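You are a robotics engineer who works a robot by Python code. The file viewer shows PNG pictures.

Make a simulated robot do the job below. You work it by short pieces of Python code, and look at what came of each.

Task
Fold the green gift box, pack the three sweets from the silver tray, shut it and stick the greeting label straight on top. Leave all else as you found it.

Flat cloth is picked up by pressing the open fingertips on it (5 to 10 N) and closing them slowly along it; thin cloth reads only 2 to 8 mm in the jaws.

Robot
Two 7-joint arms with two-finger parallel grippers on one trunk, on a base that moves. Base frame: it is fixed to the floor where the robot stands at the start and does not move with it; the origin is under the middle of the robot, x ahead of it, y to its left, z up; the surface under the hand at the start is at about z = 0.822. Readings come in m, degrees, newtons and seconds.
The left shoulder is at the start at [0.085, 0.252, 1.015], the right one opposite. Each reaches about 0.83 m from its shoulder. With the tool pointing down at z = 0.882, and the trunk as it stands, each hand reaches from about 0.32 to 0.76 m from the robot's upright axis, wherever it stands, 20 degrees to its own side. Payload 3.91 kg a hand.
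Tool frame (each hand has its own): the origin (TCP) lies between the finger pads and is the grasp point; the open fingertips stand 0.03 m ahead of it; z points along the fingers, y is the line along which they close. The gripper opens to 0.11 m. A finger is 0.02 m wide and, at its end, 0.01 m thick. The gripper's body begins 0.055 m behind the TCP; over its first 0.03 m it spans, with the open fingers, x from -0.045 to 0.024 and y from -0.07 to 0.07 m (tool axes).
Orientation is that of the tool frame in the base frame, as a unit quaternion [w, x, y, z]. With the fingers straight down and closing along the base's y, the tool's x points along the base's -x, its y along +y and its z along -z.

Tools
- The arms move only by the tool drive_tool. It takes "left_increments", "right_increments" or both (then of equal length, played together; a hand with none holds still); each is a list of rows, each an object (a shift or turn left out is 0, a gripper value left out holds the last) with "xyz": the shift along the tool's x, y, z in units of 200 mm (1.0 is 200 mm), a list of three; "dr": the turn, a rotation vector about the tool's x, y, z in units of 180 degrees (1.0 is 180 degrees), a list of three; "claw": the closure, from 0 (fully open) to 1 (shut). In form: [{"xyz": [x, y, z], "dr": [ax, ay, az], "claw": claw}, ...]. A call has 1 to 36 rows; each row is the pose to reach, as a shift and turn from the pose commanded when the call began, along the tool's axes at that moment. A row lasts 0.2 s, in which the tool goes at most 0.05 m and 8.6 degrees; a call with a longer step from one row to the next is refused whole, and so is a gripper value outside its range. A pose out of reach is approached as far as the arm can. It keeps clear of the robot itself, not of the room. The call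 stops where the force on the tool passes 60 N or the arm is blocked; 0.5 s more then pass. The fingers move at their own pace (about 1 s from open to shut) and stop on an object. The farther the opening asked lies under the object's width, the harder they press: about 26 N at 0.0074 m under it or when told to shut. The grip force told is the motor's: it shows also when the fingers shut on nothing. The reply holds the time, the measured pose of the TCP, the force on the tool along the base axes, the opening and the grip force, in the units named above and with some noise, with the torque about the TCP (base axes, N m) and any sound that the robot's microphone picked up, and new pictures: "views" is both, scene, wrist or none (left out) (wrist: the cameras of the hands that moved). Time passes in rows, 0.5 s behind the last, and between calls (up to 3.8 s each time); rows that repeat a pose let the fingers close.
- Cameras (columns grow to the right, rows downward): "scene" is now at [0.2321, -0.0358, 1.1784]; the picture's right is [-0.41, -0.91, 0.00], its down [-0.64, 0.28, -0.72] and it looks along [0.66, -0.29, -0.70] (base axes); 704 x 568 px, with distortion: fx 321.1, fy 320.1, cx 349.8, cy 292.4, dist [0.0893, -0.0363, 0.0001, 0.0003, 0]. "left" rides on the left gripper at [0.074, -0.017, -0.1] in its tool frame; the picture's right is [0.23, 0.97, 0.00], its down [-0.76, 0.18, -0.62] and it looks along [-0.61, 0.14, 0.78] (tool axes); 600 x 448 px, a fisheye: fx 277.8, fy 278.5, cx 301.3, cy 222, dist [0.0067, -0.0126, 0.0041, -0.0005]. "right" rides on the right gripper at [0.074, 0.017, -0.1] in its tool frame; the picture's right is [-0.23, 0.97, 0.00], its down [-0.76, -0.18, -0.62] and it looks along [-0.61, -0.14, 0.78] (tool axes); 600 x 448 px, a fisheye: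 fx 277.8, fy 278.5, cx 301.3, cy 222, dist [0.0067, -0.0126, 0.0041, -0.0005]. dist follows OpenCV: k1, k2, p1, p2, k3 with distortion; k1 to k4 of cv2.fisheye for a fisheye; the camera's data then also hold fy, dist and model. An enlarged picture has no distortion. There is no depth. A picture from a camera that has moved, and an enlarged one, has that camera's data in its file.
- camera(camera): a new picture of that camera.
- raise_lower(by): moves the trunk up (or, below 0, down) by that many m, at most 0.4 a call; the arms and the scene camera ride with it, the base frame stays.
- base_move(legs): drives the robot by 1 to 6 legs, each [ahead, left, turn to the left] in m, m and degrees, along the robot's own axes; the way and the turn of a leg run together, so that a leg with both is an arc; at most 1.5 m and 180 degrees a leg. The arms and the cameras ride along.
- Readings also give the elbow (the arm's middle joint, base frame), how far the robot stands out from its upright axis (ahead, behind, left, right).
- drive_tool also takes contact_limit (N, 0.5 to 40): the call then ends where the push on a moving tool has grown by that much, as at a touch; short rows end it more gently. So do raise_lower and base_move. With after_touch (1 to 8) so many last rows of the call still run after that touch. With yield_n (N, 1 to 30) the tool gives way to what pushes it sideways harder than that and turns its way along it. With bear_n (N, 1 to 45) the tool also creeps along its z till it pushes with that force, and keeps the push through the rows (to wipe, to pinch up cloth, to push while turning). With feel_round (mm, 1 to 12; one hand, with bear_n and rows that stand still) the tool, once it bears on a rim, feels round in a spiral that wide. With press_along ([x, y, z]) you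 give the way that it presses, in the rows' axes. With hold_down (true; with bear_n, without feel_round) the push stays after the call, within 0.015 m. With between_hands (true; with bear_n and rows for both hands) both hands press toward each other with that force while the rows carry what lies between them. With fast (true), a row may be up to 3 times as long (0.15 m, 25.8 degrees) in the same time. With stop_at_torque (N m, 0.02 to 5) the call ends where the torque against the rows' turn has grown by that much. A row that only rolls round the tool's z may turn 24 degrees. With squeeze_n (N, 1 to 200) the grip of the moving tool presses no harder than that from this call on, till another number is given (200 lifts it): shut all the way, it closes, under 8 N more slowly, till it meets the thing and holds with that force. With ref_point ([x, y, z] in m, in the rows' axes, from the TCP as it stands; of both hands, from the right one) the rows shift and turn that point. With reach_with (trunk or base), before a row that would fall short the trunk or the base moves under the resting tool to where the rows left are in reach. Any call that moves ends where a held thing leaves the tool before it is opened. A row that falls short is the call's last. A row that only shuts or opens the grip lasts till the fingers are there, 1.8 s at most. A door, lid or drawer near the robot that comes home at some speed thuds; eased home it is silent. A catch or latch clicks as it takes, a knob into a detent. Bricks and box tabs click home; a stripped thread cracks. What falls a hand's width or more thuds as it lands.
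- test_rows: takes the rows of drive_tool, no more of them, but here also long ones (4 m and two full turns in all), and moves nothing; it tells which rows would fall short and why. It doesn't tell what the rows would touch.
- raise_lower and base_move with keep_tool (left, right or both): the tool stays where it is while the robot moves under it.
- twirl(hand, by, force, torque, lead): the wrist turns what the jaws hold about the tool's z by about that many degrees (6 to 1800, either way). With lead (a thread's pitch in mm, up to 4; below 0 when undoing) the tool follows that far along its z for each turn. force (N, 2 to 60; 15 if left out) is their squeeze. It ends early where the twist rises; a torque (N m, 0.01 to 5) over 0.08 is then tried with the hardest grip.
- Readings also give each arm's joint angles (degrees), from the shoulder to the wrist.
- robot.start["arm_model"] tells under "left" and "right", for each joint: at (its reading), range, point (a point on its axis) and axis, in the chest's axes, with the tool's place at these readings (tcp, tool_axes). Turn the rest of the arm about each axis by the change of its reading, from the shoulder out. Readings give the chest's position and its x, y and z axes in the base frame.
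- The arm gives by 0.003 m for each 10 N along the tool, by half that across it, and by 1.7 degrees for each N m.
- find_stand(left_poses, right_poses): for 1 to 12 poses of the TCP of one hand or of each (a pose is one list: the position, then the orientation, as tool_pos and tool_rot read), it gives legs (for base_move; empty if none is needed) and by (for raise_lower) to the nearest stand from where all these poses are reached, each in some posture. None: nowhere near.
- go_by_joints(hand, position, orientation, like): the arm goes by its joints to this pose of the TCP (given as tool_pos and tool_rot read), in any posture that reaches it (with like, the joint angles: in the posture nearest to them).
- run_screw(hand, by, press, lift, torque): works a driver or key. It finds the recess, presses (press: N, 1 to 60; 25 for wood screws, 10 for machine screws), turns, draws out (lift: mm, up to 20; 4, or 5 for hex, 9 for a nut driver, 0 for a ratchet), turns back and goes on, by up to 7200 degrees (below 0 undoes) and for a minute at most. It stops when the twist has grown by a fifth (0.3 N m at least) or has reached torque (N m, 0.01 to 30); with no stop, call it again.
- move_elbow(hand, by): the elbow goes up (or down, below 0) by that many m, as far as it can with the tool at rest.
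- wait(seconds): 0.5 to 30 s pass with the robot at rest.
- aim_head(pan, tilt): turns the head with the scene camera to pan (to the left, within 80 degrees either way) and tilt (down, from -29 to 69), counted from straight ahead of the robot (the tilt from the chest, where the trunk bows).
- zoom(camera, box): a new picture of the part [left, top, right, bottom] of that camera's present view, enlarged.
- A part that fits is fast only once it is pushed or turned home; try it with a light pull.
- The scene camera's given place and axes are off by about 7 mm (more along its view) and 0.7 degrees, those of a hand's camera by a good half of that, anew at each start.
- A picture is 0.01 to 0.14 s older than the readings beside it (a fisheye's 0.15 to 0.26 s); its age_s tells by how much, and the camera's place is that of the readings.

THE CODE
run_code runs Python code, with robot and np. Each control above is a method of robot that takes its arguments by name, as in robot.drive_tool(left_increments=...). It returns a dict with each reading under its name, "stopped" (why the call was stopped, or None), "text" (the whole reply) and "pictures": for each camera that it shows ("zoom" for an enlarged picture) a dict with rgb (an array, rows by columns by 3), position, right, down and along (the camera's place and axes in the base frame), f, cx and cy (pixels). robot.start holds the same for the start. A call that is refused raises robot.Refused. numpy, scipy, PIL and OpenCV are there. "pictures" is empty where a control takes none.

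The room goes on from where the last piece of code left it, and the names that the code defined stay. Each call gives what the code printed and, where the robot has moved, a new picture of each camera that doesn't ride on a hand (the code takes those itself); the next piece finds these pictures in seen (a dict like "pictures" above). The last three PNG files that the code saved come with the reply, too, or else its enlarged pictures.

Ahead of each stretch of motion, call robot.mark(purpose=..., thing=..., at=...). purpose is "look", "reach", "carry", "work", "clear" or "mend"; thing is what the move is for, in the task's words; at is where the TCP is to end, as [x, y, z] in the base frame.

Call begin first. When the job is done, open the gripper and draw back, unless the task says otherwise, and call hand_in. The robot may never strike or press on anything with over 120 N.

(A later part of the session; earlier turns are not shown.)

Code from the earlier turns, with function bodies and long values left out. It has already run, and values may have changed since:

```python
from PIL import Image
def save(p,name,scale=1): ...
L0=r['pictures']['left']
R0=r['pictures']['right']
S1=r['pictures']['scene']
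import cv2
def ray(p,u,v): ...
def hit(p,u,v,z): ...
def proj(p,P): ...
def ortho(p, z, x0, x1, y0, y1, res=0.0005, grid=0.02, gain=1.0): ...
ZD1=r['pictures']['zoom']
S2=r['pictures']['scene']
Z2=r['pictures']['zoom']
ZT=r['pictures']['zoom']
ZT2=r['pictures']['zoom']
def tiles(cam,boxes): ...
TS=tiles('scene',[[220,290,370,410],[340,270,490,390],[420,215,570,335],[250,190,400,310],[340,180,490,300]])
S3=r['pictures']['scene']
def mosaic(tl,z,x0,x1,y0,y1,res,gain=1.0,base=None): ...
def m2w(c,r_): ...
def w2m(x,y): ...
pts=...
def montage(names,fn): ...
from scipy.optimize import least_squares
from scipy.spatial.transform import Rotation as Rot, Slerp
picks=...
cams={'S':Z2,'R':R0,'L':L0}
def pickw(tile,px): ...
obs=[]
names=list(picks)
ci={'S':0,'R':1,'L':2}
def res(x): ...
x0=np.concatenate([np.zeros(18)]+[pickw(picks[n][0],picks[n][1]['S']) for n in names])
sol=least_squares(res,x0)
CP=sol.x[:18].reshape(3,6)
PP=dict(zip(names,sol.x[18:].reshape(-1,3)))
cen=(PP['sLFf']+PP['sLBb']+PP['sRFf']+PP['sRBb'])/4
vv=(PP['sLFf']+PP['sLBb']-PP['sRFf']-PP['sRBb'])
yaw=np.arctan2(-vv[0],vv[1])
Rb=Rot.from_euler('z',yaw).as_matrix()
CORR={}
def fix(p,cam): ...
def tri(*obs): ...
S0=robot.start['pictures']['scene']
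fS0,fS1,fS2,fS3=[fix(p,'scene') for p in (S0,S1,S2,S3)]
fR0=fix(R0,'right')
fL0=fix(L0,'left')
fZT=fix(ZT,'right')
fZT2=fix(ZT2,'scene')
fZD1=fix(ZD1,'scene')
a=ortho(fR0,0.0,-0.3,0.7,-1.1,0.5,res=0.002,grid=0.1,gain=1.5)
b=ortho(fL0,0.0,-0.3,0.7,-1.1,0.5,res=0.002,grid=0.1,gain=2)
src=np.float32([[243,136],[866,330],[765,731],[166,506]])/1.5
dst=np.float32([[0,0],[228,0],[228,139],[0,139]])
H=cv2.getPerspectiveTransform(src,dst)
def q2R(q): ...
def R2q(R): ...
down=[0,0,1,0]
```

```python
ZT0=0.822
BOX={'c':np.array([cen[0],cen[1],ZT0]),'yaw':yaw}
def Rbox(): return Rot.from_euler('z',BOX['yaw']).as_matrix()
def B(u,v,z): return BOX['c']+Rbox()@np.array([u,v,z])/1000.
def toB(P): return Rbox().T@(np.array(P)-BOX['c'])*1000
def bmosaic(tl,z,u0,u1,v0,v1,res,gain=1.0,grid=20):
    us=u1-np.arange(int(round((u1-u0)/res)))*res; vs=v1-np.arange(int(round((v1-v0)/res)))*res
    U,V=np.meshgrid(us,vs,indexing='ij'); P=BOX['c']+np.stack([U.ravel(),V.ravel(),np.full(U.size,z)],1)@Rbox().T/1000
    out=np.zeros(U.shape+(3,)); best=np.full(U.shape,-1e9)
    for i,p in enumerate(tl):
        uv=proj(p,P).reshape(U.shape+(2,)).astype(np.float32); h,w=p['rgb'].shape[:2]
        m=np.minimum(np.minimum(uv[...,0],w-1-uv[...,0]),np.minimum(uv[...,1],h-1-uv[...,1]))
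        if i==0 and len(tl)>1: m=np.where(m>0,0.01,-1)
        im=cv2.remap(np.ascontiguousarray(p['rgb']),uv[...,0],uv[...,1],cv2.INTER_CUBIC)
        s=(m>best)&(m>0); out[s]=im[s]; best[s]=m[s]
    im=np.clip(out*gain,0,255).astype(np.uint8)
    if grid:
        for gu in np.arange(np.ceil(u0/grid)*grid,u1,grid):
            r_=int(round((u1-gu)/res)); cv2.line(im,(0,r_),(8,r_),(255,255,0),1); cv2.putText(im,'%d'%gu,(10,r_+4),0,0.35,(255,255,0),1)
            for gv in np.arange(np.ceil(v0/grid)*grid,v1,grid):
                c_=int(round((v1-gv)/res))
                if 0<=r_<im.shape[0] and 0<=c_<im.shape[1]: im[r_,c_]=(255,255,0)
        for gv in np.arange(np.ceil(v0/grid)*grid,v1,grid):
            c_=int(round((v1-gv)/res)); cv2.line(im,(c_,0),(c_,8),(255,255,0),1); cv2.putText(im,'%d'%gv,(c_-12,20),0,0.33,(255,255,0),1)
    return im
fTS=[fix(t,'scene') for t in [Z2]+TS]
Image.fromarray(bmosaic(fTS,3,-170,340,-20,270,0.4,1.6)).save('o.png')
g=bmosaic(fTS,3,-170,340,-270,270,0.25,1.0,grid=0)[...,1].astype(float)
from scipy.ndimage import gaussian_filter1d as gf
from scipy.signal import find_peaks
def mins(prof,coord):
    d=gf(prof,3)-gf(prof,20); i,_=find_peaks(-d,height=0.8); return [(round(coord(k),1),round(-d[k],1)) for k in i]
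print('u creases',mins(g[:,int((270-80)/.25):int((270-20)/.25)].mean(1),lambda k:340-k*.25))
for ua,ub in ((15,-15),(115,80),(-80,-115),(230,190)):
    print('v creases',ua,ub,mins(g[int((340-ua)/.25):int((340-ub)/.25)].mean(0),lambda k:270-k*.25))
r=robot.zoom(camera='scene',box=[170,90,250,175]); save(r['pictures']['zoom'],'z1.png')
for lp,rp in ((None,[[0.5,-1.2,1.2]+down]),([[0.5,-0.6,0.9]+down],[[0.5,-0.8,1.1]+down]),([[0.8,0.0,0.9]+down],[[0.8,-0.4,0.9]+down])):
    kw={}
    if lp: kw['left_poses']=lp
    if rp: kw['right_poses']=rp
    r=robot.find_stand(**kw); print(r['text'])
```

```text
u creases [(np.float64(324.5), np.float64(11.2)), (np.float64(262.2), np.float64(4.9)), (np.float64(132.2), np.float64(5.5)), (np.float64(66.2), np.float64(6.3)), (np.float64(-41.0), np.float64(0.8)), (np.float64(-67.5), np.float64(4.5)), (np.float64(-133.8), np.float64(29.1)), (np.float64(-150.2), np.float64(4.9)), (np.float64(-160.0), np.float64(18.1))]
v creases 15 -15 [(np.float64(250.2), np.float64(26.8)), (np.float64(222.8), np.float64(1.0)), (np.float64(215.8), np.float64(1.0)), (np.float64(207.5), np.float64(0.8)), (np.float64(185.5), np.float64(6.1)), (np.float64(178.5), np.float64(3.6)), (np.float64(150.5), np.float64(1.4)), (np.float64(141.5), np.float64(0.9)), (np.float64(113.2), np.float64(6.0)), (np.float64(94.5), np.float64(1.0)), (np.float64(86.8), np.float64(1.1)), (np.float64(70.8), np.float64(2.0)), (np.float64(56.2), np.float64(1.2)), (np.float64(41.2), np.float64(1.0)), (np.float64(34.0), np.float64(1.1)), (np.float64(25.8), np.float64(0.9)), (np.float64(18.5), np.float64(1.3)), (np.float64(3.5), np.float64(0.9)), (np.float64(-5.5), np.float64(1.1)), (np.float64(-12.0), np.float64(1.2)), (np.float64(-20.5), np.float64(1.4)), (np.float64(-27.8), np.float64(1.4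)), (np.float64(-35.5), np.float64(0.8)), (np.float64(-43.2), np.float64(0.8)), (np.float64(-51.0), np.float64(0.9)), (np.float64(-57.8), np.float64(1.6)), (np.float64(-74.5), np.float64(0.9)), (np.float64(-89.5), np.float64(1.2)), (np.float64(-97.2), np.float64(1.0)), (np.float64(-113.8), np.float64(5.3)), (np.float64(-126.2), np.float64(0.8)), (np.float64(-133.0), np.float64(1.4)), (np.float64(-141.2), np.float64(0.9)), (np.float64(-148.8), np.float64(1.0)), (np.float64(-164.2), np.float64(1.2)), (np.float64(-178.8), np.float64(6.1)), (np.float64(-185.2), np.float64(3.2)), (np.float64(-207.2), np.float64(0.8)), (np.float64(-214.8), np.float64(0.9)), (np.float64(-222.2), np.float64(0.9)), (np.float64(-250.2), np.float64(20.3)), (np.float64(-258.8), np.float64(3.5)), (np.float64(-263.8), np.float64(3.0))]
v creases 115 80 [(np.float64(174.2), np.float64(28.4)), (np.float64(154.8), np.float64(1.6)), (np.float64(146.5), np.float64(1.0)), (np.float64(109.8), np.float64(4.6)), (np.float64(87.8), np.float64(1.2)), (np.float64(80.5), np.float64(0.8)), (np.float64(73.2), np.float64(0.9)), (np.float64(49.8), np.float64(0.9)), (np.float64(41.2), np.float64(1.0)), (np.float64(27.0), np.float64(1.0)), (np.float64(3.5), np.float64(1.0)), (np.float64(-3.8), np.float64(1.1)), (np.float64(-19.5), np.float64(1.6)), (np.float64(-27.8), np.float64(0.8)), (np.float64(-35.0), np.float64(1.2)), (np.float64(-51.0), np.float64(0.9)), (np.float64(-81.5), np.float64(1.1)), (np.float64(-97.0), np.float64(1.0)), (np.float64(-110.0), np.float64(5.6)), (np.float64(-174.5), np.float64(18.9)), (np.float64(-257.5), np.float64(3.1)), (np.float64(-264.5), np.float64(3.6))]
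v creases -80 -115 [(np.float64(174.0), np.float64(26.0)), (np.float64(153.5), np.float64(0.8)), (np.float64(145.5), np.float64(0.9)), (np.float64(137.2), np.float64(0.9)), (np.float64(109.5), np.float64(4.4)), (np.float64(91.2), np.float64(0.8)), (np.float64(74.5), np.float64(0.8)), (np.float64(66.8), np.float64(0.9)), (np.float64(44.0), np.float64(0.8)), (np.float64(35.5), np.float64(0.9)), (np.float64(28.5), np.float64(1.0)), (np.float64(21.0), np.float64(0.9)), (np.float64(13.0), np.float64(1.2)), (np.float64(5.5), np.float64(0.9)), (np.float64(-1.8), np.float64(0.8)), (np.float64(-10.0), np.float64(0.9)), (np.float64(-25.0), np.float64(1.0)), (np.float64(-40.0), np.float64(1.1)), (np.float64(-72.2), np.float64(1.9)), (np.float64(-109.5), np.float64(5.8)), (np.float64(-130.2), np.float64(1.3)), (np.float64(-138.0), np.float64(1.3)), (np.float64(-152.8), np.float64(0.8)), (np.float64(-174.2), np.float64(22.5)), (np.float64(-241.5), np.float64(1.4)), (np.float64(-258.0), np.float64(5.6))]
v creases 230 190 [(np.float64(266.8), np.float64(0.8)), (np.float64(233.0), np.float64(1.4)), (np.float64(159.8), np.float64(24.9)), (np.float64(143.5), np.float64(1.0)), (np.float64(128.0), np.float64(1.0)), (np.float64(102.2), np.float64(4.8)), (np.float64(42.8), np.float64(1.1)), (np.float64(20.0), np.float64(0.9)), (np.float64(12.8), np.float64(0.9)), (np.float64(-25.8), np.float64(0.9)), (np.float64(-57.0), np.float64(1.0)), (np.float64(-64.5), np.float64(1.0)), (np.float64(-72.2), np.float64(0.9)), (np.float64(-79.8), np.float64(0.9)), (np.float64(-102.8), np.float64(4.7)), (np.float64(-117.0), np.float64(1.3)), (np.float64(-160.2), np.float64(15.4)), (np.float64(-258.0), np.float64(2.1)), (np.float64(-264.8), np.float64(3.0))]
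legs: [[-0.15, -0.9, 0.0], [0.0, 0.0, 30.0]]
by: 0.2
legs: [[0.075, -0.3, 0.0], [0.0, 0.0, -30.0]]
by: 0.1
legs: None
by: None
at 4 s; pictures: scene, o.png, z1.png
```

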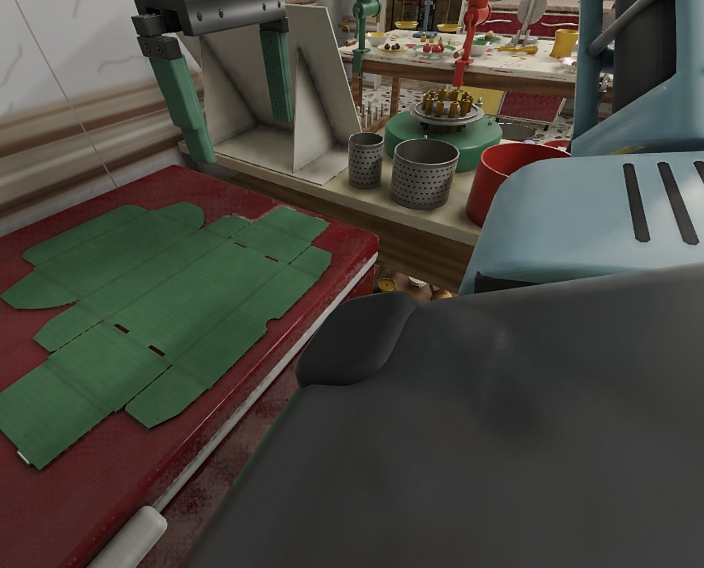

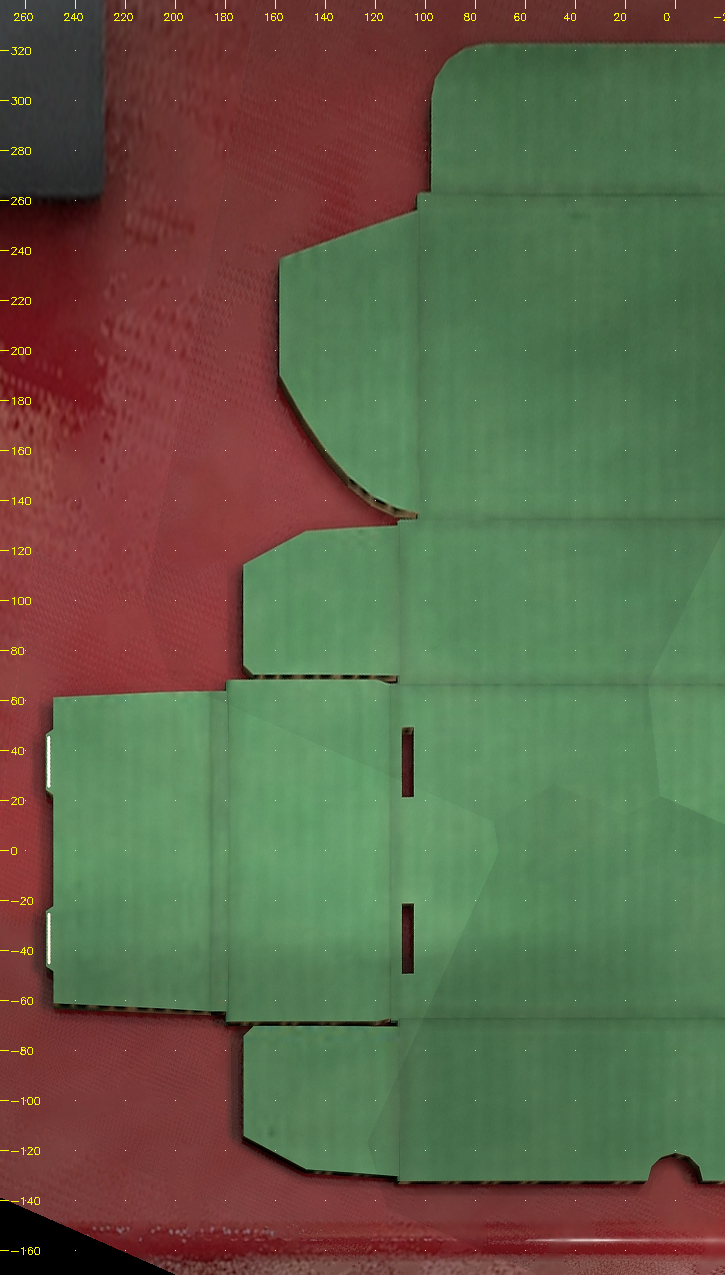

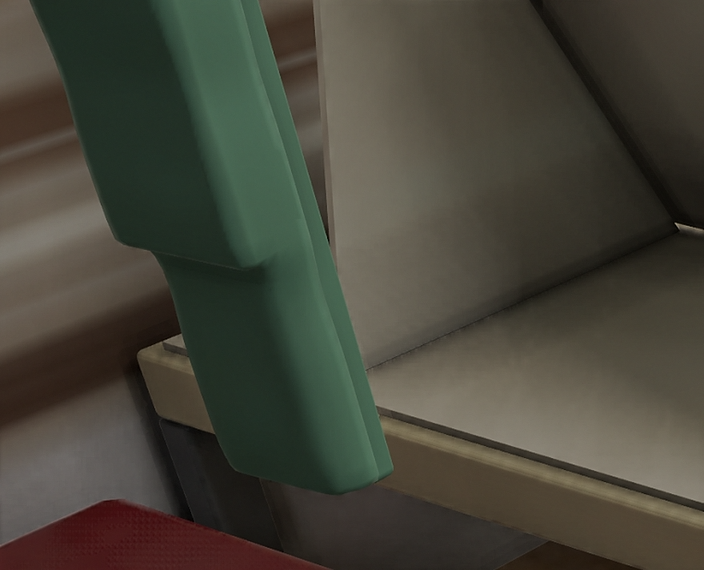

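```python
AM=robot.start['arm_model']
def rodr(a,t):
    K=np.array([[0,-a[2],a[1]],[a[2],0,-a[0]],[-a[1],a[0],0]]); return np.eye(3)+np.sin(t)*K+(1-np.cos(t))*K@K
ARM={}
for h in ('left','right'):
    m=AM[h]; ax=np.array(m['axis']); ax/=np.linalg.norm(ax,axis=1)[:,None]
    T=np.array(m['tool_axes']); 
    ARM[h]=dict(at=np.array(m['at']),rng=np.array(m['range']),pt=np.array(m['point']),ax=ax,tcp=np.array(m['tcp']),T=T)
def chest_of(r): return np.array(r['chest position']),np.array(r['chest axes']).T
def fk(h,q,chest):
    A=ARM[h]; R=np.eye(3); t=np.zeros(3); P=[]
    for i in range(7):
        P.append(R@A['pt'][i]+t)
        Ri=rodr(A['ax'][i],np.radians(q[i]-A['at'][i])); t=t+R@(A['pt'][i]-Ri@A['pt'][i]); R=R@Ri
    c,Rc=chest
    return c+Rc@(R@A['tcp']+t), Rc@R@A['TT'], c+np.array(P)@Rc.T
ch0=chest_of(robot.start)
for h in ARM:
    for nm,TT in (('rows',ARM[h]['T'].T),('cols',ARM[h]['T'])):
        ARM[h]['TT']=TT; p,R,P=fk(h,ARM[h]['at'],ch0)
        print(h,nm,p,np.degrees(Rot.from_matrix(R@q2R(robot.start[h+'_tool_rot']).T).magnitude()),P[3])
    u,_,vt=np.linalg.svd(ARM[h]['T'].T); ARM[h]['TT']=u@vt
def ik(h,p,R,chest,q0,elbow=None,w=0.002,margin=2):
    A=ARM[h]; lo=A['rng'][:,0]+margin; hi=A['rng'][:,1]-margin; q0=np.clip(q0,lo+1e-3,hi-1e-3)
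    def f(q):
        pp,RR,P=fk(h,q,chest)
        e=[(pp-p)*100,Rot.from_matrix(RR@R.T).as_rotvec()*20,(q-q0)*w]
        if elbow is not None: e.append((P[3]-elbow)*0.5)
        return np.concatenate(e)
    s=least_squares(f,q0,bounds=(lo,hi),max_nfev=60); pp,RR,P=fk(h,s.x,chest)
    return s.x,np.linalg.norm(pp-p),np.degrees(Rot.from_matrix(RR@R.T).magnitude()),P
def chest_guess(x,y,hd,by):
    tilt=np.radians(34.9*(1-by/0.239)); Rz=Rot.from_euler('z',hd,degrees=True).as_matrix()
    return np.array([x,y,0])+Rz@np.array([0.0677*(1-by/0.3),0,1.027+by]), Rz@Rot.from_euler('y',tilt).as_matrix()
def ori(az,lean=(0,0)):
    # tool down; az = direction of the camera side (tool x) in the box frame, degrees from +u; lean = the way the wrist leans (toward +u, toward +v) in degrees
    a=np.radians(az); x=np.array([np.cos(a),np.sin(a),0]); z=np.array([0,0,-1.]); R=np.array([x,np.cross(z,x),z]).T
    l=np.radians(np.array(lean,float)); Rl=Rot.from_rotvec([-l[1],l[0],0]).as_matrix()
    return Rbox()@Rl@R
for by in (0,0.1,0.16):
    ch=chest_guess(0.05,-0.25,-5.4,by); print('by',by)
    for h,pb,az,ln in (('right',(-85,-60,30),-90,(0,0)),('right',(-85,-60,30),90,(0,0)),('left',(0,60,33),90,(0,0)),('left',(0,60,33),180,(0,20)),('right',(210,-105,30),180,(0,0)),('right',(0,-196,30),180,(0,0)),('left',(0,196,30),180,(0,0)),('right',(272,-60,30),-90,(0,0)),('left',(0,-60,33),180,(0,20))):
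        q,e,er,P=ik(h,B(*pb),ori(az,ln),ch,ARM[h]['at'])
        print(h,pb,az,q.round(0),round(e,4),round(er,1),P[3].round(2))
```

```text
left rows [0.4444 0.1088 1.0939] 0.04625819593570654 [0.3692 0.3723 1.1415]
left cols [0.4444 0.1088 1.0939] 69.80847691925604 [0.3692 0.3723 1.1415]
right rows [ 0.4237 -0.3443  1.0767] 0.16714197626435004 [ 0.1586 -0.4979  1.2292]
right cols [ 0.4237 -0.3443  1.0767] 69.75116444064427 [ 0.1586 -0.4979  1.2292]
by 0
right (-85, -60, 30) -90 [-51. 145.  90. 126.  94. -83.   1.] 0.024 6.5 [ 0.38 -0.7   1.04]
right (-85, -60, 30) 90 [-44. 145.  83. 122. 101. -78. 170.] 0.027 9.3 [ 0.38 -0.7   1.07]
left (0, 60, 33) 90 [125.  22. -86. 102.  91. -94. -11.] 0.0 0.0 [0.48 0.06 1.02]
left (0, 60, 33) 180 [118.  32. -79. 108.  92. -80.  75.] 0.0 0.0 [0.47 0.12 0.99]
right (210, -105, 30) 180 [-54. 145.  90.  84.  89. -72.  49.] 0.0758 19.6 [ 0.38 -0.7   1.02]
right (0, -196, 30) 180 [-17. 145.  46. 112. 114. -62.  59.] 0.0 0.0 [ 0.33 -0.7   1.17]
left (0, 196, 30) 180 [124.  44. -85. 111.  91. -95.  68.] 0.0 0.0 [0.44 0.18 1.02]
right (272, -60, 30) -90 [-55. 145.  90.  83.  87. -61. -41.] 0.1227 29.2 [ 0.38 -0.7   1.02]
left (0, -60, 33) 180 [121.  13. -82.  95.  89. -78.  81.] 0.0 0.0 [0.49 0.01 1.  ]
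by 0.1
right (-85, -60, 30) -90 [-64. 145.  70. 123.  84. -65.  -2.] 0.0352 8.7 [ 0.36 -0.7   1.14]
right (-85, -60, 30) 90 [-64. 145.  70. 120.  89. -65. 170.] 0.0359 9.8 [ 0.36 -0.7   1.14]
left (0, 60, 33) 90 [107.  20. -99.  96.  86. -80. -14.] 0.0 0.0 [0.47 0.05 1.1 ]
left (0, 60, 33) 180 [ 99.  31. -90. 101.  86. -67.  69.] 0.0 0.0 [0.44 0.11 1.06]
right (210, -105, 30) 180 [-64. 145.  70.  84.  94. -52.  49.] 0.1008 21.8 [ 0.36 -0.7   1.14]
right (0, -196, 30) 180 [-51. 145.  50. 106.  99. -59.  62.] 0.0 0.0 [ 0.35 -0.7   1.2 ]
left (0, 196, 30) 180 [106.  42. -98. 105.  84. -81.  64.] 0.0 0.0 [0.42 0.17 1.09]
right (272, -60, 30) -90 [-64. 145.  70.  83.  93. -44. -41.] 0.1545 29.7 [ 0.36 -0.7   1.14]
left (0, -60, 33) 180 [100.  12. -92.  88.  85. -66.  76.] 0.0 0.0 [0.47 0.   1.06]
by 0.16
right (-85, -60, 30) -90 [-64. 145.  52. 123.  82. -45.  -3.] 0.0695 13.3 [ 0.34 -0.7   1.24]
right (-85, -60, 30) 90 [-64. 145.  52. 121.  87. -45. 170.] 0.0699 13.6 [ 0.34 -0.7   1.24]
left (0, 60, 33) 90 [  95.   18. -105.   89.   84.  -73.  -17.] 0.0 0.0 [0.45 0.04 1.14]
left (0, 60, 33) 180 [ 87.  29. -96.  94.  85. -60.  64.] 0.0 0.0 [0.43 0.1  1.1 ]
right (210, -105, 30) 180 [-64. 145.  52.  89. 100. -37.  49.] 0.1467 24.5 [ 0.34 -0.7   1.24]
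right (0, -196, 30) 180 [-64. 145.  46. 103.  94. -50.  62.] 0.0163 3.4 [ 0.34 -0.7   1.23]
left (0, 196, 30) 180 [  94.   38. -104.   98.   81.  -73.   62.] 0.0 0.0 [0.42 0.15 1.14]
right (272, -60, 30) -90 [-64. 145.  53.  88.  99. -32. -40.] 0.2031 30.6 [ 0.34 -0.7   1.24]
left (0, -60, 33) 180 [ 87.  10. -97.  81.  84. -60.  71.] 0.0 0.0 [ 0.45 -0.01  1.1 ]
at 4 s; pictures: none, as the robot has not moved
```

```python
qn=np.array([105,30,-90,100,90,-75,60.])
for by in (0.1,):
    ch=chest_guess(0.05,-0.25,-5.4,by); print('by',by)
    for h,pb,az,ln in (('right',(-85,-60,30),-90,(0,0)),('right',(-85,-60,30),90,(0,0)),('right',(210,-105,30),180,(0,0)),('right',(0,-196,30),180,(0,0)),('right',(272,-60,30),-90,(0,0)),('right',(0,60,33),180,(0,-20))):
      for q0 in (qn,np.array([105,30,-90,100,-90,75,-120.])):
        q,e,er,P=ik(h,B(*pb),ori(az,ln),ch,q0)
        print(h,pb,az,q.round(0),round(e,4),round(er,1),P[3].round(2))
ch=chest_guess(0.0,0.0,0,0.1)
qs,e,er,P=ik('right',np.array([0.4247,-0.3439,1.1765]),q2R(down),ch,ARM['right']['at']); print(qs,e,er)
qg,e,er,P=ik('right',np.array([0.42,-0.12,1.03]),Rot.from_euler('z',5.36,degrees=True).as_matrix()@ori(-90),ch,qn); print(qg,e,er)
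for s in np.linspace(0,1,11):
    p,R,P=fk('right',qs+(qg-qs)*s,ch); print(round(s,1),p.round(2),R[:,2].round(2),P[3].round(2))
```

```text
by 0.1
right (-85, -60, 30) -90 [ 108.   25. -101.  115.   83.  -80.    0.] 0.0 0.0 [ 0.39 -0.65  1.1 ]
right (-85, -60, 30) -90 [ 130.   16. -126.  118.  -90.   55. -170.] 0.0073 4.4 [ 0.4  -0.6   1.21]
right (-85, -60, 30) 90 [ 146.   -0. -145.  115.  118.  -32.  170.] 0.0 0.0 [ 0.37 -0.52  1.29]
right (-85, -60, 30) 90 [  99.   26.  -91.  115. -102.   89.   -1.] 0.0 0.0 [ 0.38 -0.66  1.06]
right (210, -105, 30) 180 [103.  -7. -87.  11.  85. -82.  18.] 0.0068 1.8 [ 0.42 -0.47  1.08]
right (210, -105, 30) 180 [ 103.   -7.  -91.   11.  -91.   81. -162.] 0.0069 1.9 [ 0.42 -0.47  1.08]
right (0, -196, 30) 180 [105.  43. -97. 106.  84. -81.  63.] 0.0 0.0 [ 0.33 -0.74  1.09]
right (0, -196, 30) 180 [ 105.   43.  -97.  106.  -96.   81. -117.] 0.0 0.0 [ 0.33 -0.74  1.09]
right (272, -60, 30) -90 [103. -10. -88.  11.  84. -72. -69.] 0.0455 11.7 [ 0.42 -0.45  1.08]
right (272, -60, 30) -90 [ 124.    1. -145.   69. -101.   28. -170.] 0.0648 39.4 [ 0.42 -0.53  1.18]
right (0, 60, 33) 180 [ 99.  14. -91.  90.  84. -67.  75.] 0.0 0.0 [ 0.41 -0.59  1.06]
right (0, 60, 33) 180 [  99.   14.  -91.   90.  -96.   67. -105.] 0.0 0.0 [ 0.41 -0.59  1.06]
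[  5.3984 133.3006  31.9279 102.8276 132.8657 -90.1567  31.0089] 1.7038577768527649e-06 0.0004074166547919296
[118.151   34.4487 -80.9497 115.5377 101.7967 -99.2565  -7.4444] 4.974816308039684e-06 0.0024088326831810695
0.0 [ 0.42 -0.34  1.18] [ 0. -0. -1.] [ 0.15 -0.48  1.35]
0.1 [ 0.4  -0.41  1.17] [ 0.05  0.08 -1.  ] [ 0.1  -0.52  1.31]
0.2 [ 0.38 -0.45  1.14] [ 0.07  0.19 -0.98] [ 0.07 -0.56  1.26]
0.3 [ 0.38 -0.46  1.1 ] [ 0.08  0.31 -0.95] [ 0.07 -0.58  1.2 ]
0.4 [ 0.38 -0.45  1.06] [ 0.06  0.41 -0.91] [ 0.08 -0.58  1.15]
0.5 [ 0.4  -0.41  1.03] [ 0.01  0.48 -0.88] [ 0.12 -0.58  1.1 ]
0.6 [ 0.42 -0.35  1.01] [-0.05  0.5  -0.86] [ 0.17 -0.57  1.07]
0.7 [ 0.43 -0.28  1.01] [-0.11  0.46 -0.88] [ 0.22 -0.54  1.07]
0.8 [ 0.43 -0.22  1.02] [-0.14  0.36 -0.92] [ 0.28 -0.51  1.08]
0.9 [ 0.43 -0.16  1.02] [-0.1   0.2  -0.97] [ 0.32 -0.46  1.12]
1.0 [ 0.42 -0.12  1.03] [ 0. -0. -1.] [ 0.35 -0.42  1.16]
at 4 s; pictures: none, as the robot has not moved
```

```python
ST={}
def upd(r):
    ST['r']=r; return r
def pose(h,r=None):
    r=r or ST['r']; return np.array(r[h+'_tool_pos']),q2R(r[h+'_tool_rot'])
def brief(r):
    print('t',r['time_s'],'stopped:',r['stopped'])
    for h in ('left','right'):
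        p,R=pose(h,r); print(h,'box',toB(p).round(1),'F',(Rbox().T@np.array(r[h+'_contact_force'])).round(1),'M',(Rbox().T@np.array(r[h+'_moment'])).round(2),'w',r[h+'_grip_width'],r[h+'_grasp_force'],'q',np.round(r[h+'_joint angles']),'el',np.round(r[h+'_elbow'],2))
    extra=[l for l in r['text'].split('\n') if not any(l.startswith(k) for k in ('time_s','left_','right_','trunk','robot x','stands','chest','head'))]
    if extra: print(extra)
robot.mark(purpose="reach", thing="green gift box", at=[0.45,-0.36,1.0])
r=upd(robot.raise_lower(by=0.08)); print(r['text'])
ch=chest_of(r)
Rg=ori(-90); pg=np.array([0.385,-0.115,1.02])
qg,e,er,P=ik('right',pg,Rg,ch,qn,elbow=None); print(qg,e,er,P[3])
qs=np.array(r['right_joint angles'])
for s in np.linspace(0,1,6):
    p,R,P=fk('right',qs+(qg-qs)*s,ch); print(round(s,1),p.round(2),R[:,2].round(2),P[3].round(2))
```

```text
time_s: 6.0
left_tool_pos: [0.4447, 0.1097, 1.1728]
left_tool_rot: [-0.002, 0.0, 1.0, -0.001]
left_contact_force: [1.1, 1.1, 0.6]
left_moment: [0.01, -0.01, 0.04]
left_grip_width: 0.1101
left_grasp_force: 0.0
left_joint angles: [143.2, 25.3, -71.7, 93.3, 114.7, -115.1, 77.0]
left_elbow: [0.3592, 0.3675, 1.2203]
right_tool_pos: [0.4242, -0.3442, 1.1556]
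right_tool_rot: [-0.001, 0.001, 1.0, 0.0]
right_contact_force: [-1.1, 0.3, 0.6]
right_moment: [-0.01, -0.01, 0.01]
right_grip_width: 0.1101
right_grasp_force: 0.0
right_joint angles: [16.6, 132.1, 33.2, 103.4, 132.8, -92.2, 32.1]
right_elbow: [0.1547, -0.4901, 1.3135]
trunk travel left (down, up): [-0.355, 0.159]
robot x, y, heading: [0.0023, -0.0019, -0.1]
stands out: [0.491, 0.305, 0.442, 0.569]
chest position: [0.0549, 0.0001, 1.0996]
chest axes: [[0.8621, 0.0, -0.5067], [0.0, 1.0, 0.0], [0.5067, 0.0, 0.8621]]
head pan, tilt: [-65.0, 45.0]
[ 127.196    33.7378  -74.2618  122.2847  105.4968 -103.2136    6.4865] 4.523874092420934e-06 0.0018328873081749223 [ 0.362  -0.4127  1.132 ]
0.0 [ 0.42 -0.34  1.15] [-0.  0. -1.] [ 0.15 -0.49  1.31]
0.2 [ 0.38 -0.44  1.11] [ 0.06  0.2  -0.98] [ 0.08 -0.56  1.22]
0.4 [ 0.38 -0.43  1.04] [ 0.03  0.41 -0.91] [ 0.09 -0.58  1.11]
0.6 [ 0.4  -0.33  1.  ] [-0.08  0.49 -0.87] [ 0.18 -0.57  1.04]
0.8 [ 0.41 -0.21  1.01] [-0.15  0.35 -0.93] [ 0.29 -0.5   1.05]
1.0 [ 0.38 -0.11  1.02] [ 0. -0. -1.] [ 0.36 -0.41  1.13]
at 6 s; pictures: scene
```

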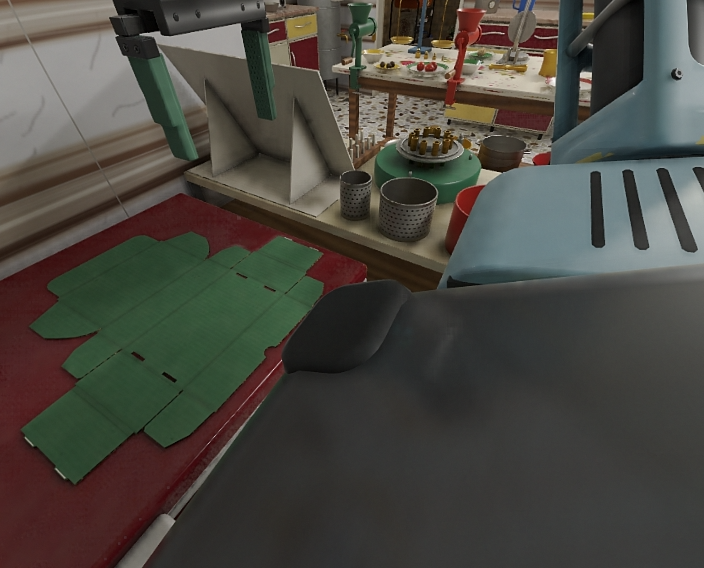

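```python
S4=seen['scene']; fS4=fix(S4,'scene')
print('small cup',tri((fS3,366,136),(fS4,355,175)))
print('large cup',tri((fS3,426,151),(fS4,408,189)))
print('pot left rim',tri((fS3,481,156),(fS4,456,200)))
print('card near top',tri((fS3,327,7),(fS4,318,68)))
print('card foot corner',tri((fS3,322,185),(fS4,315,216)))
print('gusset top',tri((fS3,299,46),(fS4,293,96)))
print('gusset foot',tri((fS3,293,171),(fS4,290,203)))
print('knit top',tri((fS3,447,92),(fS4,431,132)))
print('red crank',tri((fS3,476,2),(fS4,468,14)))
print('table far corner',tri((fS3,179,142),(fS4,185,172)))
```

```text
small cup (array([ 0.4426, -0.6806,  0.9409]), [0.0005, 0.0005])
large cup (array([ 0.3288, -0.6974,  0.9263]), [0.0013, 0.0013])
pot left rim (array([ 0.2267, -0.6447,  0.9527]), [0.0008, 0.0008])
card near top (array([ 0.5216, -0.6903,  1.1144]), [0.001, 0.001])
card foot corner (array([ 0.5177, -0.6298,  0.8507]), [0.0015, 0.0015])
gusset top (array([ 0.5917, -0.7061,  1.06  ]), [0.0019, 0.0019])
gusset foot (array([ 0.5889, -0.6359,  0.8627]), [0.0001, 0.0001])
knit top (array([ 0.3476, -0.8893,  0.9729]), [0.0012, 0.0012])
red crank (array([ 0.7964, -3.4974,  0.9222]), [0.0114, 0.0114])
table far corner (array([ 0.9348, -0.6586,  0.8531]), [0.0001, 0.0001])
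at 6 s; pictures: none, as the robot has not moved
```

```python
rim=np.array([[0.17+0.075*np.cos(a),-0.70+0.075*np.sin(a),0.953] for a in np.linspace(0,6.28,40)])
for pg in (np.array([0.385,-0.115,1.02]),np.array([0.385,-0.115,1.08])):
  for el in ([0.36,-0.41,1.13],[0.33,-0.38,1.25],[0.28,-0.33,1.33]):
    qg,e,er,P=ik('right',pg,Rg,ch,qn,elbow=np.array(el))
    d=[np.linalg.norm(rim-fk('right',qs+(qg-qs)*s,ch)[2][3],axis=1).min() for s in np.linspace(0,1,21)]
    zz=[fk('right',qs+(qg-qs)*s,ch)[0][2] for s in np.linspace(0,1,21)]
    print(pg,qg.round(0),round(e,4),P[3].round(2),round(min(d),3),round(min(zz),3))
```

```text
[ 0.385 -0.115  1.02 ] [ 127.   34.  -74.  122.  105. -103.    7.] 0.0 [ 0.36 -0.41  1.13] 0.107 1.003
[ 0.385 -0.115  1.02 ] [134.  35. -82. 122. 108. -97.   5.] 0.0 [ 0.35 -0.42  1.16] 0.113 1.01
[ 0.385 -0.115  1.02 ] [140.  35. -88. 122. 110. -93.   3.] 0.0 [ 0.34 -0.42  1.19] 0.117 1.016
[ 0.385 -0.115  1.08 ] [ 130.   31.  -67.  117.  111. -110.    7.] 0.0 [ 0.37 -0.4   1.15] 0.109 1.039
[ 0.385 -0.115  1.08 ] [ 136.   33.  -74.  117.  114. -105.    5.] 0.0 [ 0.35 -0.41  1.18] 0.115 1.045
[ 0.385 -0.115  1.08 ] [ 141.   34.  -80.  117.  116. -101.    3.] 0.0 [ 0.34 -0.41  1.2 ] 0.12 1.049
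at 6 s; pictures: none, as the robot has not moved
```

```python
pg=np.array([0.385,-0.115,1.03])
qg,e,er,P=ik('right',pg,Rg,ch,qn,elbow=np.array([0.28,-0.33,1.33]))
robot.mark(purpose="reach", thing="green gift box", at=[0.455,-0.365,1.03])
r=upd(robot.go_by_joints(hand='right',position=pg.tolist(),orientation=R2q(Rg),like=qg.tolist())); brief(r)
if r['stopped'] is None:
    r=upd(robot.base_move(legs=[[0.068,-0.248,0]])); print(r['text'])
    r=upd(robot.aim_head(pan=-8,tilt=52))
```

```text
t 11.5 stopped: None
left box [-129.9  399.2  353. ] F [ 0.9 -0.1  0.1] M [-0.01 -0.02  0.01] w 0.1101 0.0 q [ 144.   25.  -72.   93.  115. -115.   77.] el [0.36 0.37 1.22]
right box [-168.9  171.2  207.3] F [-1.  -0.3  0. ] M [-0.02  0.02  0.01] w 0.1101 0.1 q [141.  35. -88. 122. 112. -93.   3.] el [ 0.34 -0.42  1.19]
time_s: 14.6
left_tool_pos: [0.5124, -0.139, 1.1725]
left_tool_rot: [0.0, 0.002, 1.0, 0.0]
left_contact_force: [0.8, -0.1, -0.1]
left_moment: [0.01, -0.02, 0.0]
left_grip_width: 0.1101
left_grasp_force: 0.1
left_joint angles: [143.5, 25.2, -71.5, 93.0, 114.7, -115.4, 77.0]
left_elbow: [0.4235, 0.1196, 1.2206]
right_tool_pos: [0.4501, -0.3624, 1.0306]
right_tool_rot: [0.002, -0.673, 0.74, 0.001]
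right_contact_force: [0.1, -0.8, 0.1]
right_moment: [0.02, 0.0, 0.0]
right_grip_width: 0.1101
right_grasp_force: 0.0
right_joint angles: [141.1, 35.3, -87.6, 121.8, 111.7, -93.0, 2.6]
right_elbow: [0.4086, -0.6674, 1.1916]
trunk travel left (down, up): [-0.353, 0.161]
robot x, y, heading: [0.0652, -0.246, -0.5]
stands out: [0.49, 0.305, 0.441, 0.483]
chest position: [0.1225, -0.2451, 1.0993]
chest axes: [[0.8613, -0.004, -0.508], [0.0048, 1.0, 0.0003], [0.508, -0.0027, 0.8613]]
head pan, tilt: [-65.0, 45.0]
at 16 s; pictures: scene
```

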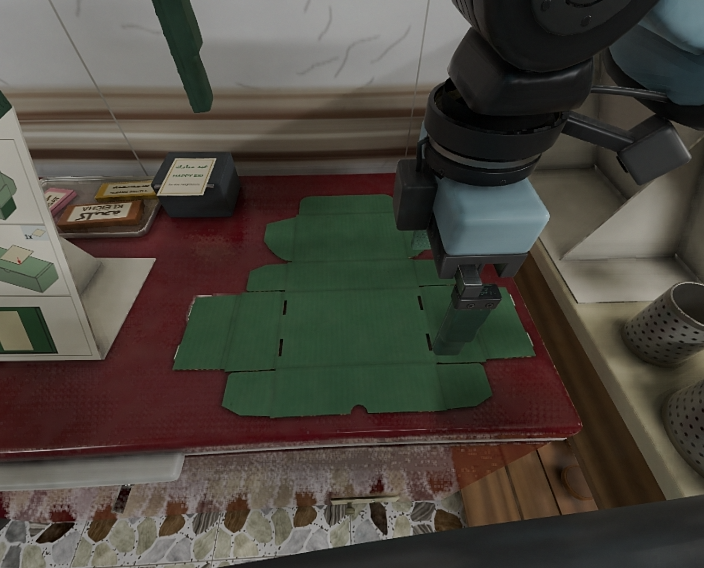

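```python
S5=seen['scene']; fS5=fix(S5,'scene')
def Z(cam,box): return fix(robot.zoom(camera=cam,box=[float(b) for b in box])['pictures']['zoom'],cam)
def C(cam): return fix(robot.camera(camera=cam)['pictures'][cam],cam)
def drawpoly(im,p,P,col=(255,255,0),closed=True,sc=1):
    P=np.array(P); Q=[]
    n=len(P)
    for i in range(n if closed else n-1):
        for s in np.linspace(0,1,6): Q.append(P[i]+(P[(i+1)%n]-P[i])*s)
    uv=(proj(p,Q)+0.5)*sc-0.5; cv2.polylines(im,[np.round(uv*16).astype(np.int32)],False,col,1,cv2.LINE_AA,4)
def toolbox(im,p,pr,xr,yr,zr,col,sc=1):
    c,R=pr
    for z in zr: drawpoly(im,p,[c+R@np.array([x,y,z]) for x,y in ((xr[0],yr[0]),(xr[1],yr[0]),(xr[1],yr[1]),(xr[0],yr[1]))],col,sc=sc)
    for x in xr:
        for y in yr: drawpoly(im,p,[c+R@np.array([x,y,z]) for z in zr],col,False,sc)
zg=Z('scene',[360,30,704,370]); im=cv2.resize(zg['rgb'],None,fx=1.6,fy=1.6,interpolation=cv2.INTER_CUBIC); im=np.clip(im*1.5,0,255).astype(np.uint8)
pr=pose('right')
toolbox(im,zg,pr,(-0.01,0.01),(-0.065,-0.055),(0.03,-0.055),(255,255,0),1.6)
toolbox(im,zg,pr,(-0.01,0.01),(0.065,0.055),(0.03,-0.055),(255,255,0),1.6)
toolbox(im,zg,pr,(-0.024,0.024),(-0.05,0.05),(-0.055,-0.115),(255,0,0),1.6)
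toolbox(im,zg,pr,(0.062,0.098),(-0.005,0.04),(-0.095,-0.13),(0,255,255),1.6)
Image.fromarray(im).save('g.png')
fR1=C('right'); fL1=C('left')
zb=Z('scene',[160,180,550,440])
a=bmosaic([zb],3,-170,150,-270,270,0.5,1.6); b=bmosaic([fR1],3,-170,150,-270,270,0.5,1.6)
Image.fromarray(np.vstack([a,b])).save('o.png')
save(fR1,'r.png',1.5)
```

```text
at 16 s; pictures: g.png, o.png, r.png
```

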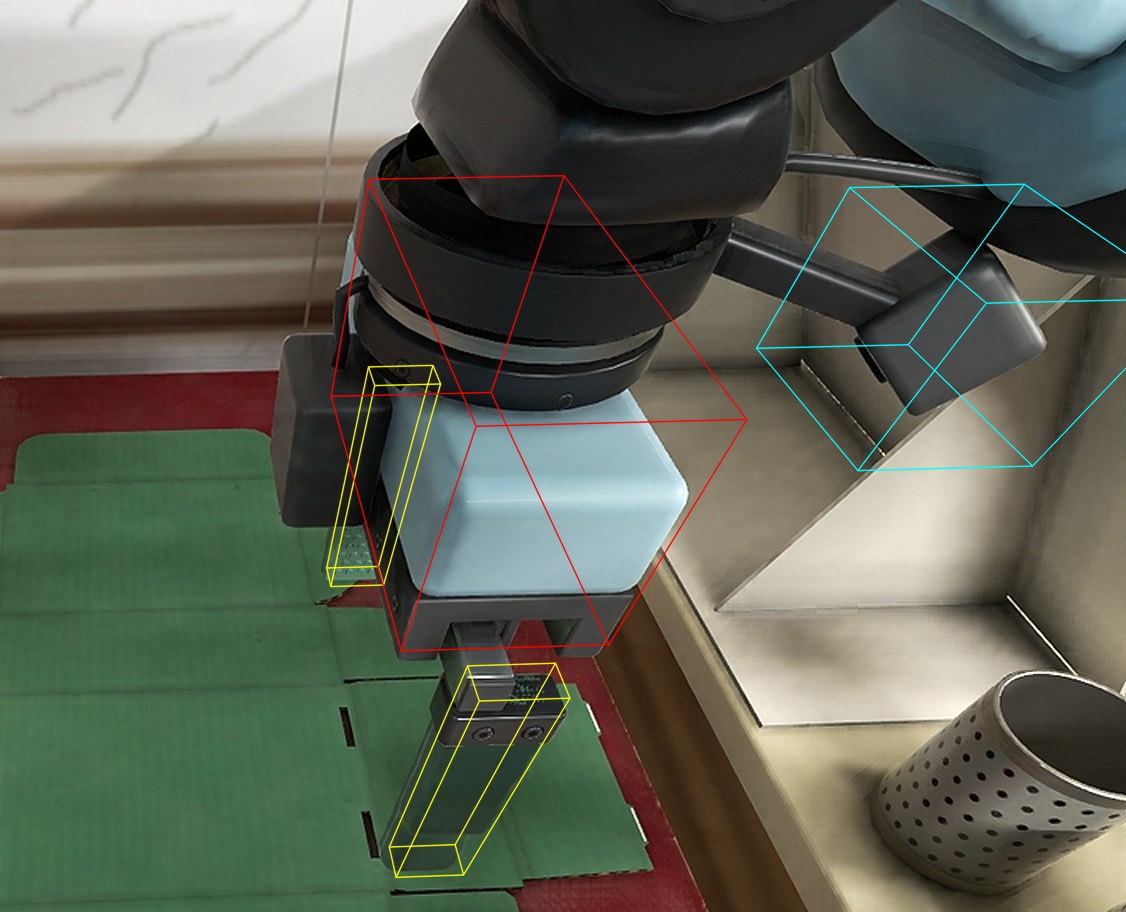

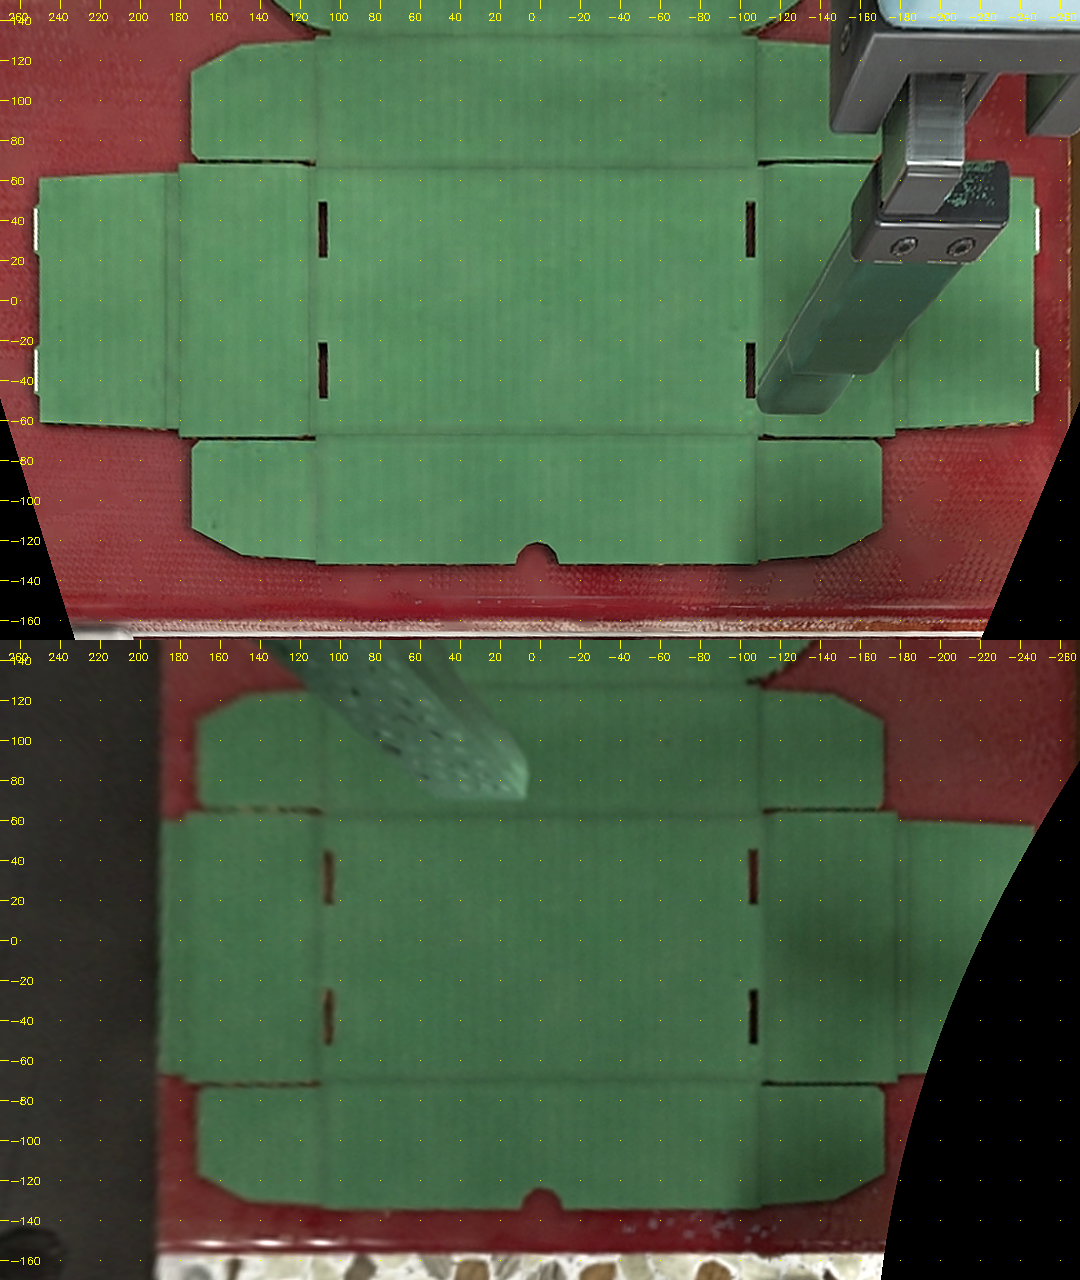

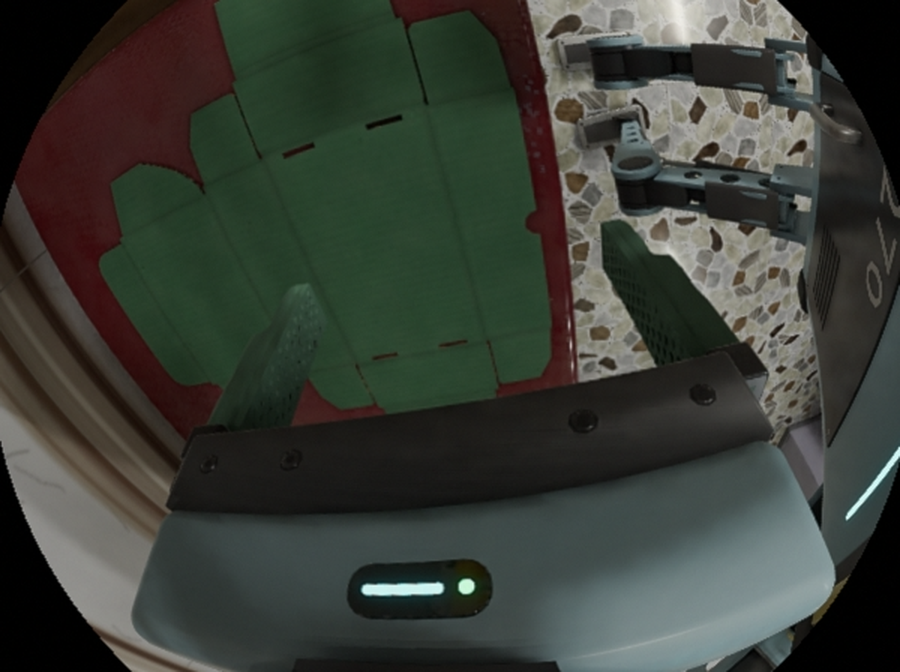

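```python
CLAW={'left':0.0,'right':0.0}
def w2c(w): return float(np.clip(1-w/110.,0,1))   # opening in mm -> closure
def at(tp,pb,R):  # TCP pose so that the tool point tp (mm, tool axes) lies at the box point pb (mm)
    return B(*pb)-R@np.array(tp,float)/1000, R
def base_pose(h,unload=False):
    p,R=pose(h)
    if unload:
        F=R.T@np.array(ST['r'][h+'_contact_force']); p=p-R@(F*np.array([0.00015,0.00015,0.0003]))
    return p,R
def dense(start,wps,claw0,v=0.035,a=7.0,blend=0.02,ease=True,n=None):
    # wps: (p,R) or (p,R,claw) or (p,R,claw,step); gives poses, one per row
    P=[start[0]];Q=[start[1]];Cc=[claw0];T=[0.]
    for w in wps:
        c=w[2] if len(w)>2 and w[2] is not None else Cc[-1]
        vv=w[3] if len(w)>3 else v
        d=np.linalg.norm(w[0]-P[-1]); an=np.degrees(Rot.from_matrix(Q[-1].T@w[1]).magnitude())
        T.append(T[-1]+max(d/vv,an/a,abs(c-Cc[-1])*4,1e-3)); P.append(np.array(w[0]));Q.append(w[1]);Cc.append(c)
    T=np.array(T);P=np.array(P); sl=Slerp(T,Rot.from_matrix(Q))
    N=n or max(1,int(np.ceil(T[-1]+(1.2 if ease else 0))))
    k=np.arange(1,N+1)
    if ease and N>=3:
        wv=np.ones(N); wv[0]=0.5; wv[-1]=0.35
        if N>=6: wv[-2]=0.8
        ts=np.cumsum(wv)/wv.sum()*T[-1]
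    else: ts=k/N*T[-1]
    ts=np.clip(ts,0,T[-1]); out=[]
    for t in ts:
        hw=min(blend*40,t,T[-1]-t); tt=np.clip(t+np.linspace(-hw,hw,9),0,T[-1])
        p=np.array([np.interp(tt,T,P[:,j]).mean() for j in range(3)])
        out.append((p,sl([t]).as_matrix()[0],float(np.interp(t,T,Cc))))
    return out
def torows(start,poses):
    p0,R0_=start
    return [{'xyz':(R0_.T@(p-p0)/0.2).tolist(),'dr':(Rot.from_matrix(R0_.T@R).as_rotvec()/np.pi).tolist(),'claw':float(np.clip(c,0,1))} for p,R,c in poses]
def plan(left=None,right=None,unload=(),hold=0,**k):
    W={h:w for h,w in (('left',left),('right',right)) if w is not None}
    st={h:base_pose(h,h in unload) for h in W}
    D={h:dense(st[h],W[h],CLAW[h],**k) for h in W}
    n=max(len(d) for d in D.values()); k=dict(k); k['n']=n
    D={h:dense(st[h],W[h],CLAW[h],**k) for h in W}
    for h in D: D[h]+= [D[h][-1]]*hold
    return st,D
def test(pl):
    st,D=pl; r=robot.test_rows(**{h+'_increments':torows(st[h],D[h]) for h in D}); print(len(next(iter(D.values()))),'rows:',r['text'])
def run(pl,quiet=False,**kw):
    st,D=pl
    r=upd(robot.drive_tool(**{h+'_increments':torows(st[h],D[h]) for h in D},**kw))
    for h in D: CLAW[h]=D[h][-1][2]
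    if not quiet: brief(r)
    return r
def mark(purpose,thing,p): robot.mark(purpose=purpose,thing=thing,at=[float(x) for x in p])
def lowest(h):
    p,R=pose(h); w=ST['r'][h+'_grip_width']/2
    return min(toB(p+R@np.array([x,s*y,0.03]))[2] for x in (-0.01,0.01) for y in (w,w+0.01) for s in (-1,1))
RL=ori(90,(0,20)); RR=ori(-90,(-3,0))
L1=at((0,0,30),(17,45,3+3.4+6),RL); L0_=at((0,0,30),(17,65,90),RL)
R1=at((0,55,30),(-132-5,-35,6),RR); R0_=at((0,55,30),(-132-5,-38,50),RR)
pl=plan(left=[L0_+(w2c(65),),L1+(None,0.025)],right=[R0_,R1+(None,0.02)],v=0.04)
test(pl)
```

```text
19 rows: every row is in reach
at 16 s; pictures: scene
```

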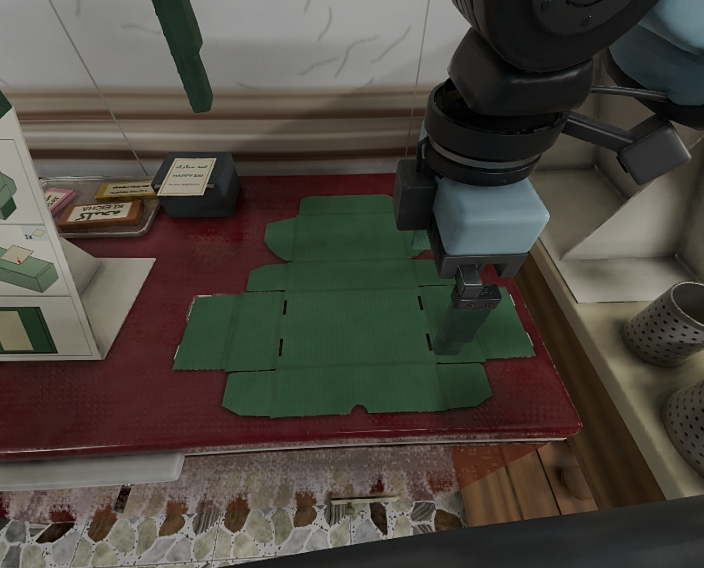

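```python
mark("reach","green gift box",R1[0])
r=run(pl)
print(lowest('left'),lowest('right'))
fR2=C('right'); fL2=C('left')
Image.fromarray(np.hstack([fL2['rgb'],fR2['rgb']])).save('w.png')
```

```text
t 20.5 stopped: None
left box [19.2 54.3 41.8] F [-0.2 -0.5 -0.2] M [-0.01  0.02  0.01] w 0.065 0.1 q [110.  22. -85.  97.  88. -73. -22.] el [0.45 0.11 1.04]
right box [-82.3 -33.5  38.4] F [0.6 0.1 0.8] M [-0.02 -0.01  0.01] w 0.1101 0.1 q [ 125.   28. -102.  125.   84.  -80.   12.] el [ 0.44 -0.63  1.11]
["left joints allow a turn about the tool's z of: [150.0, -190.0]", "right joints allow a turn about the tool's z of: [160.0, -180.0]"]
9.943824291267834 5.0073267598056415
at 20 s; pictures: scene, w.png
```

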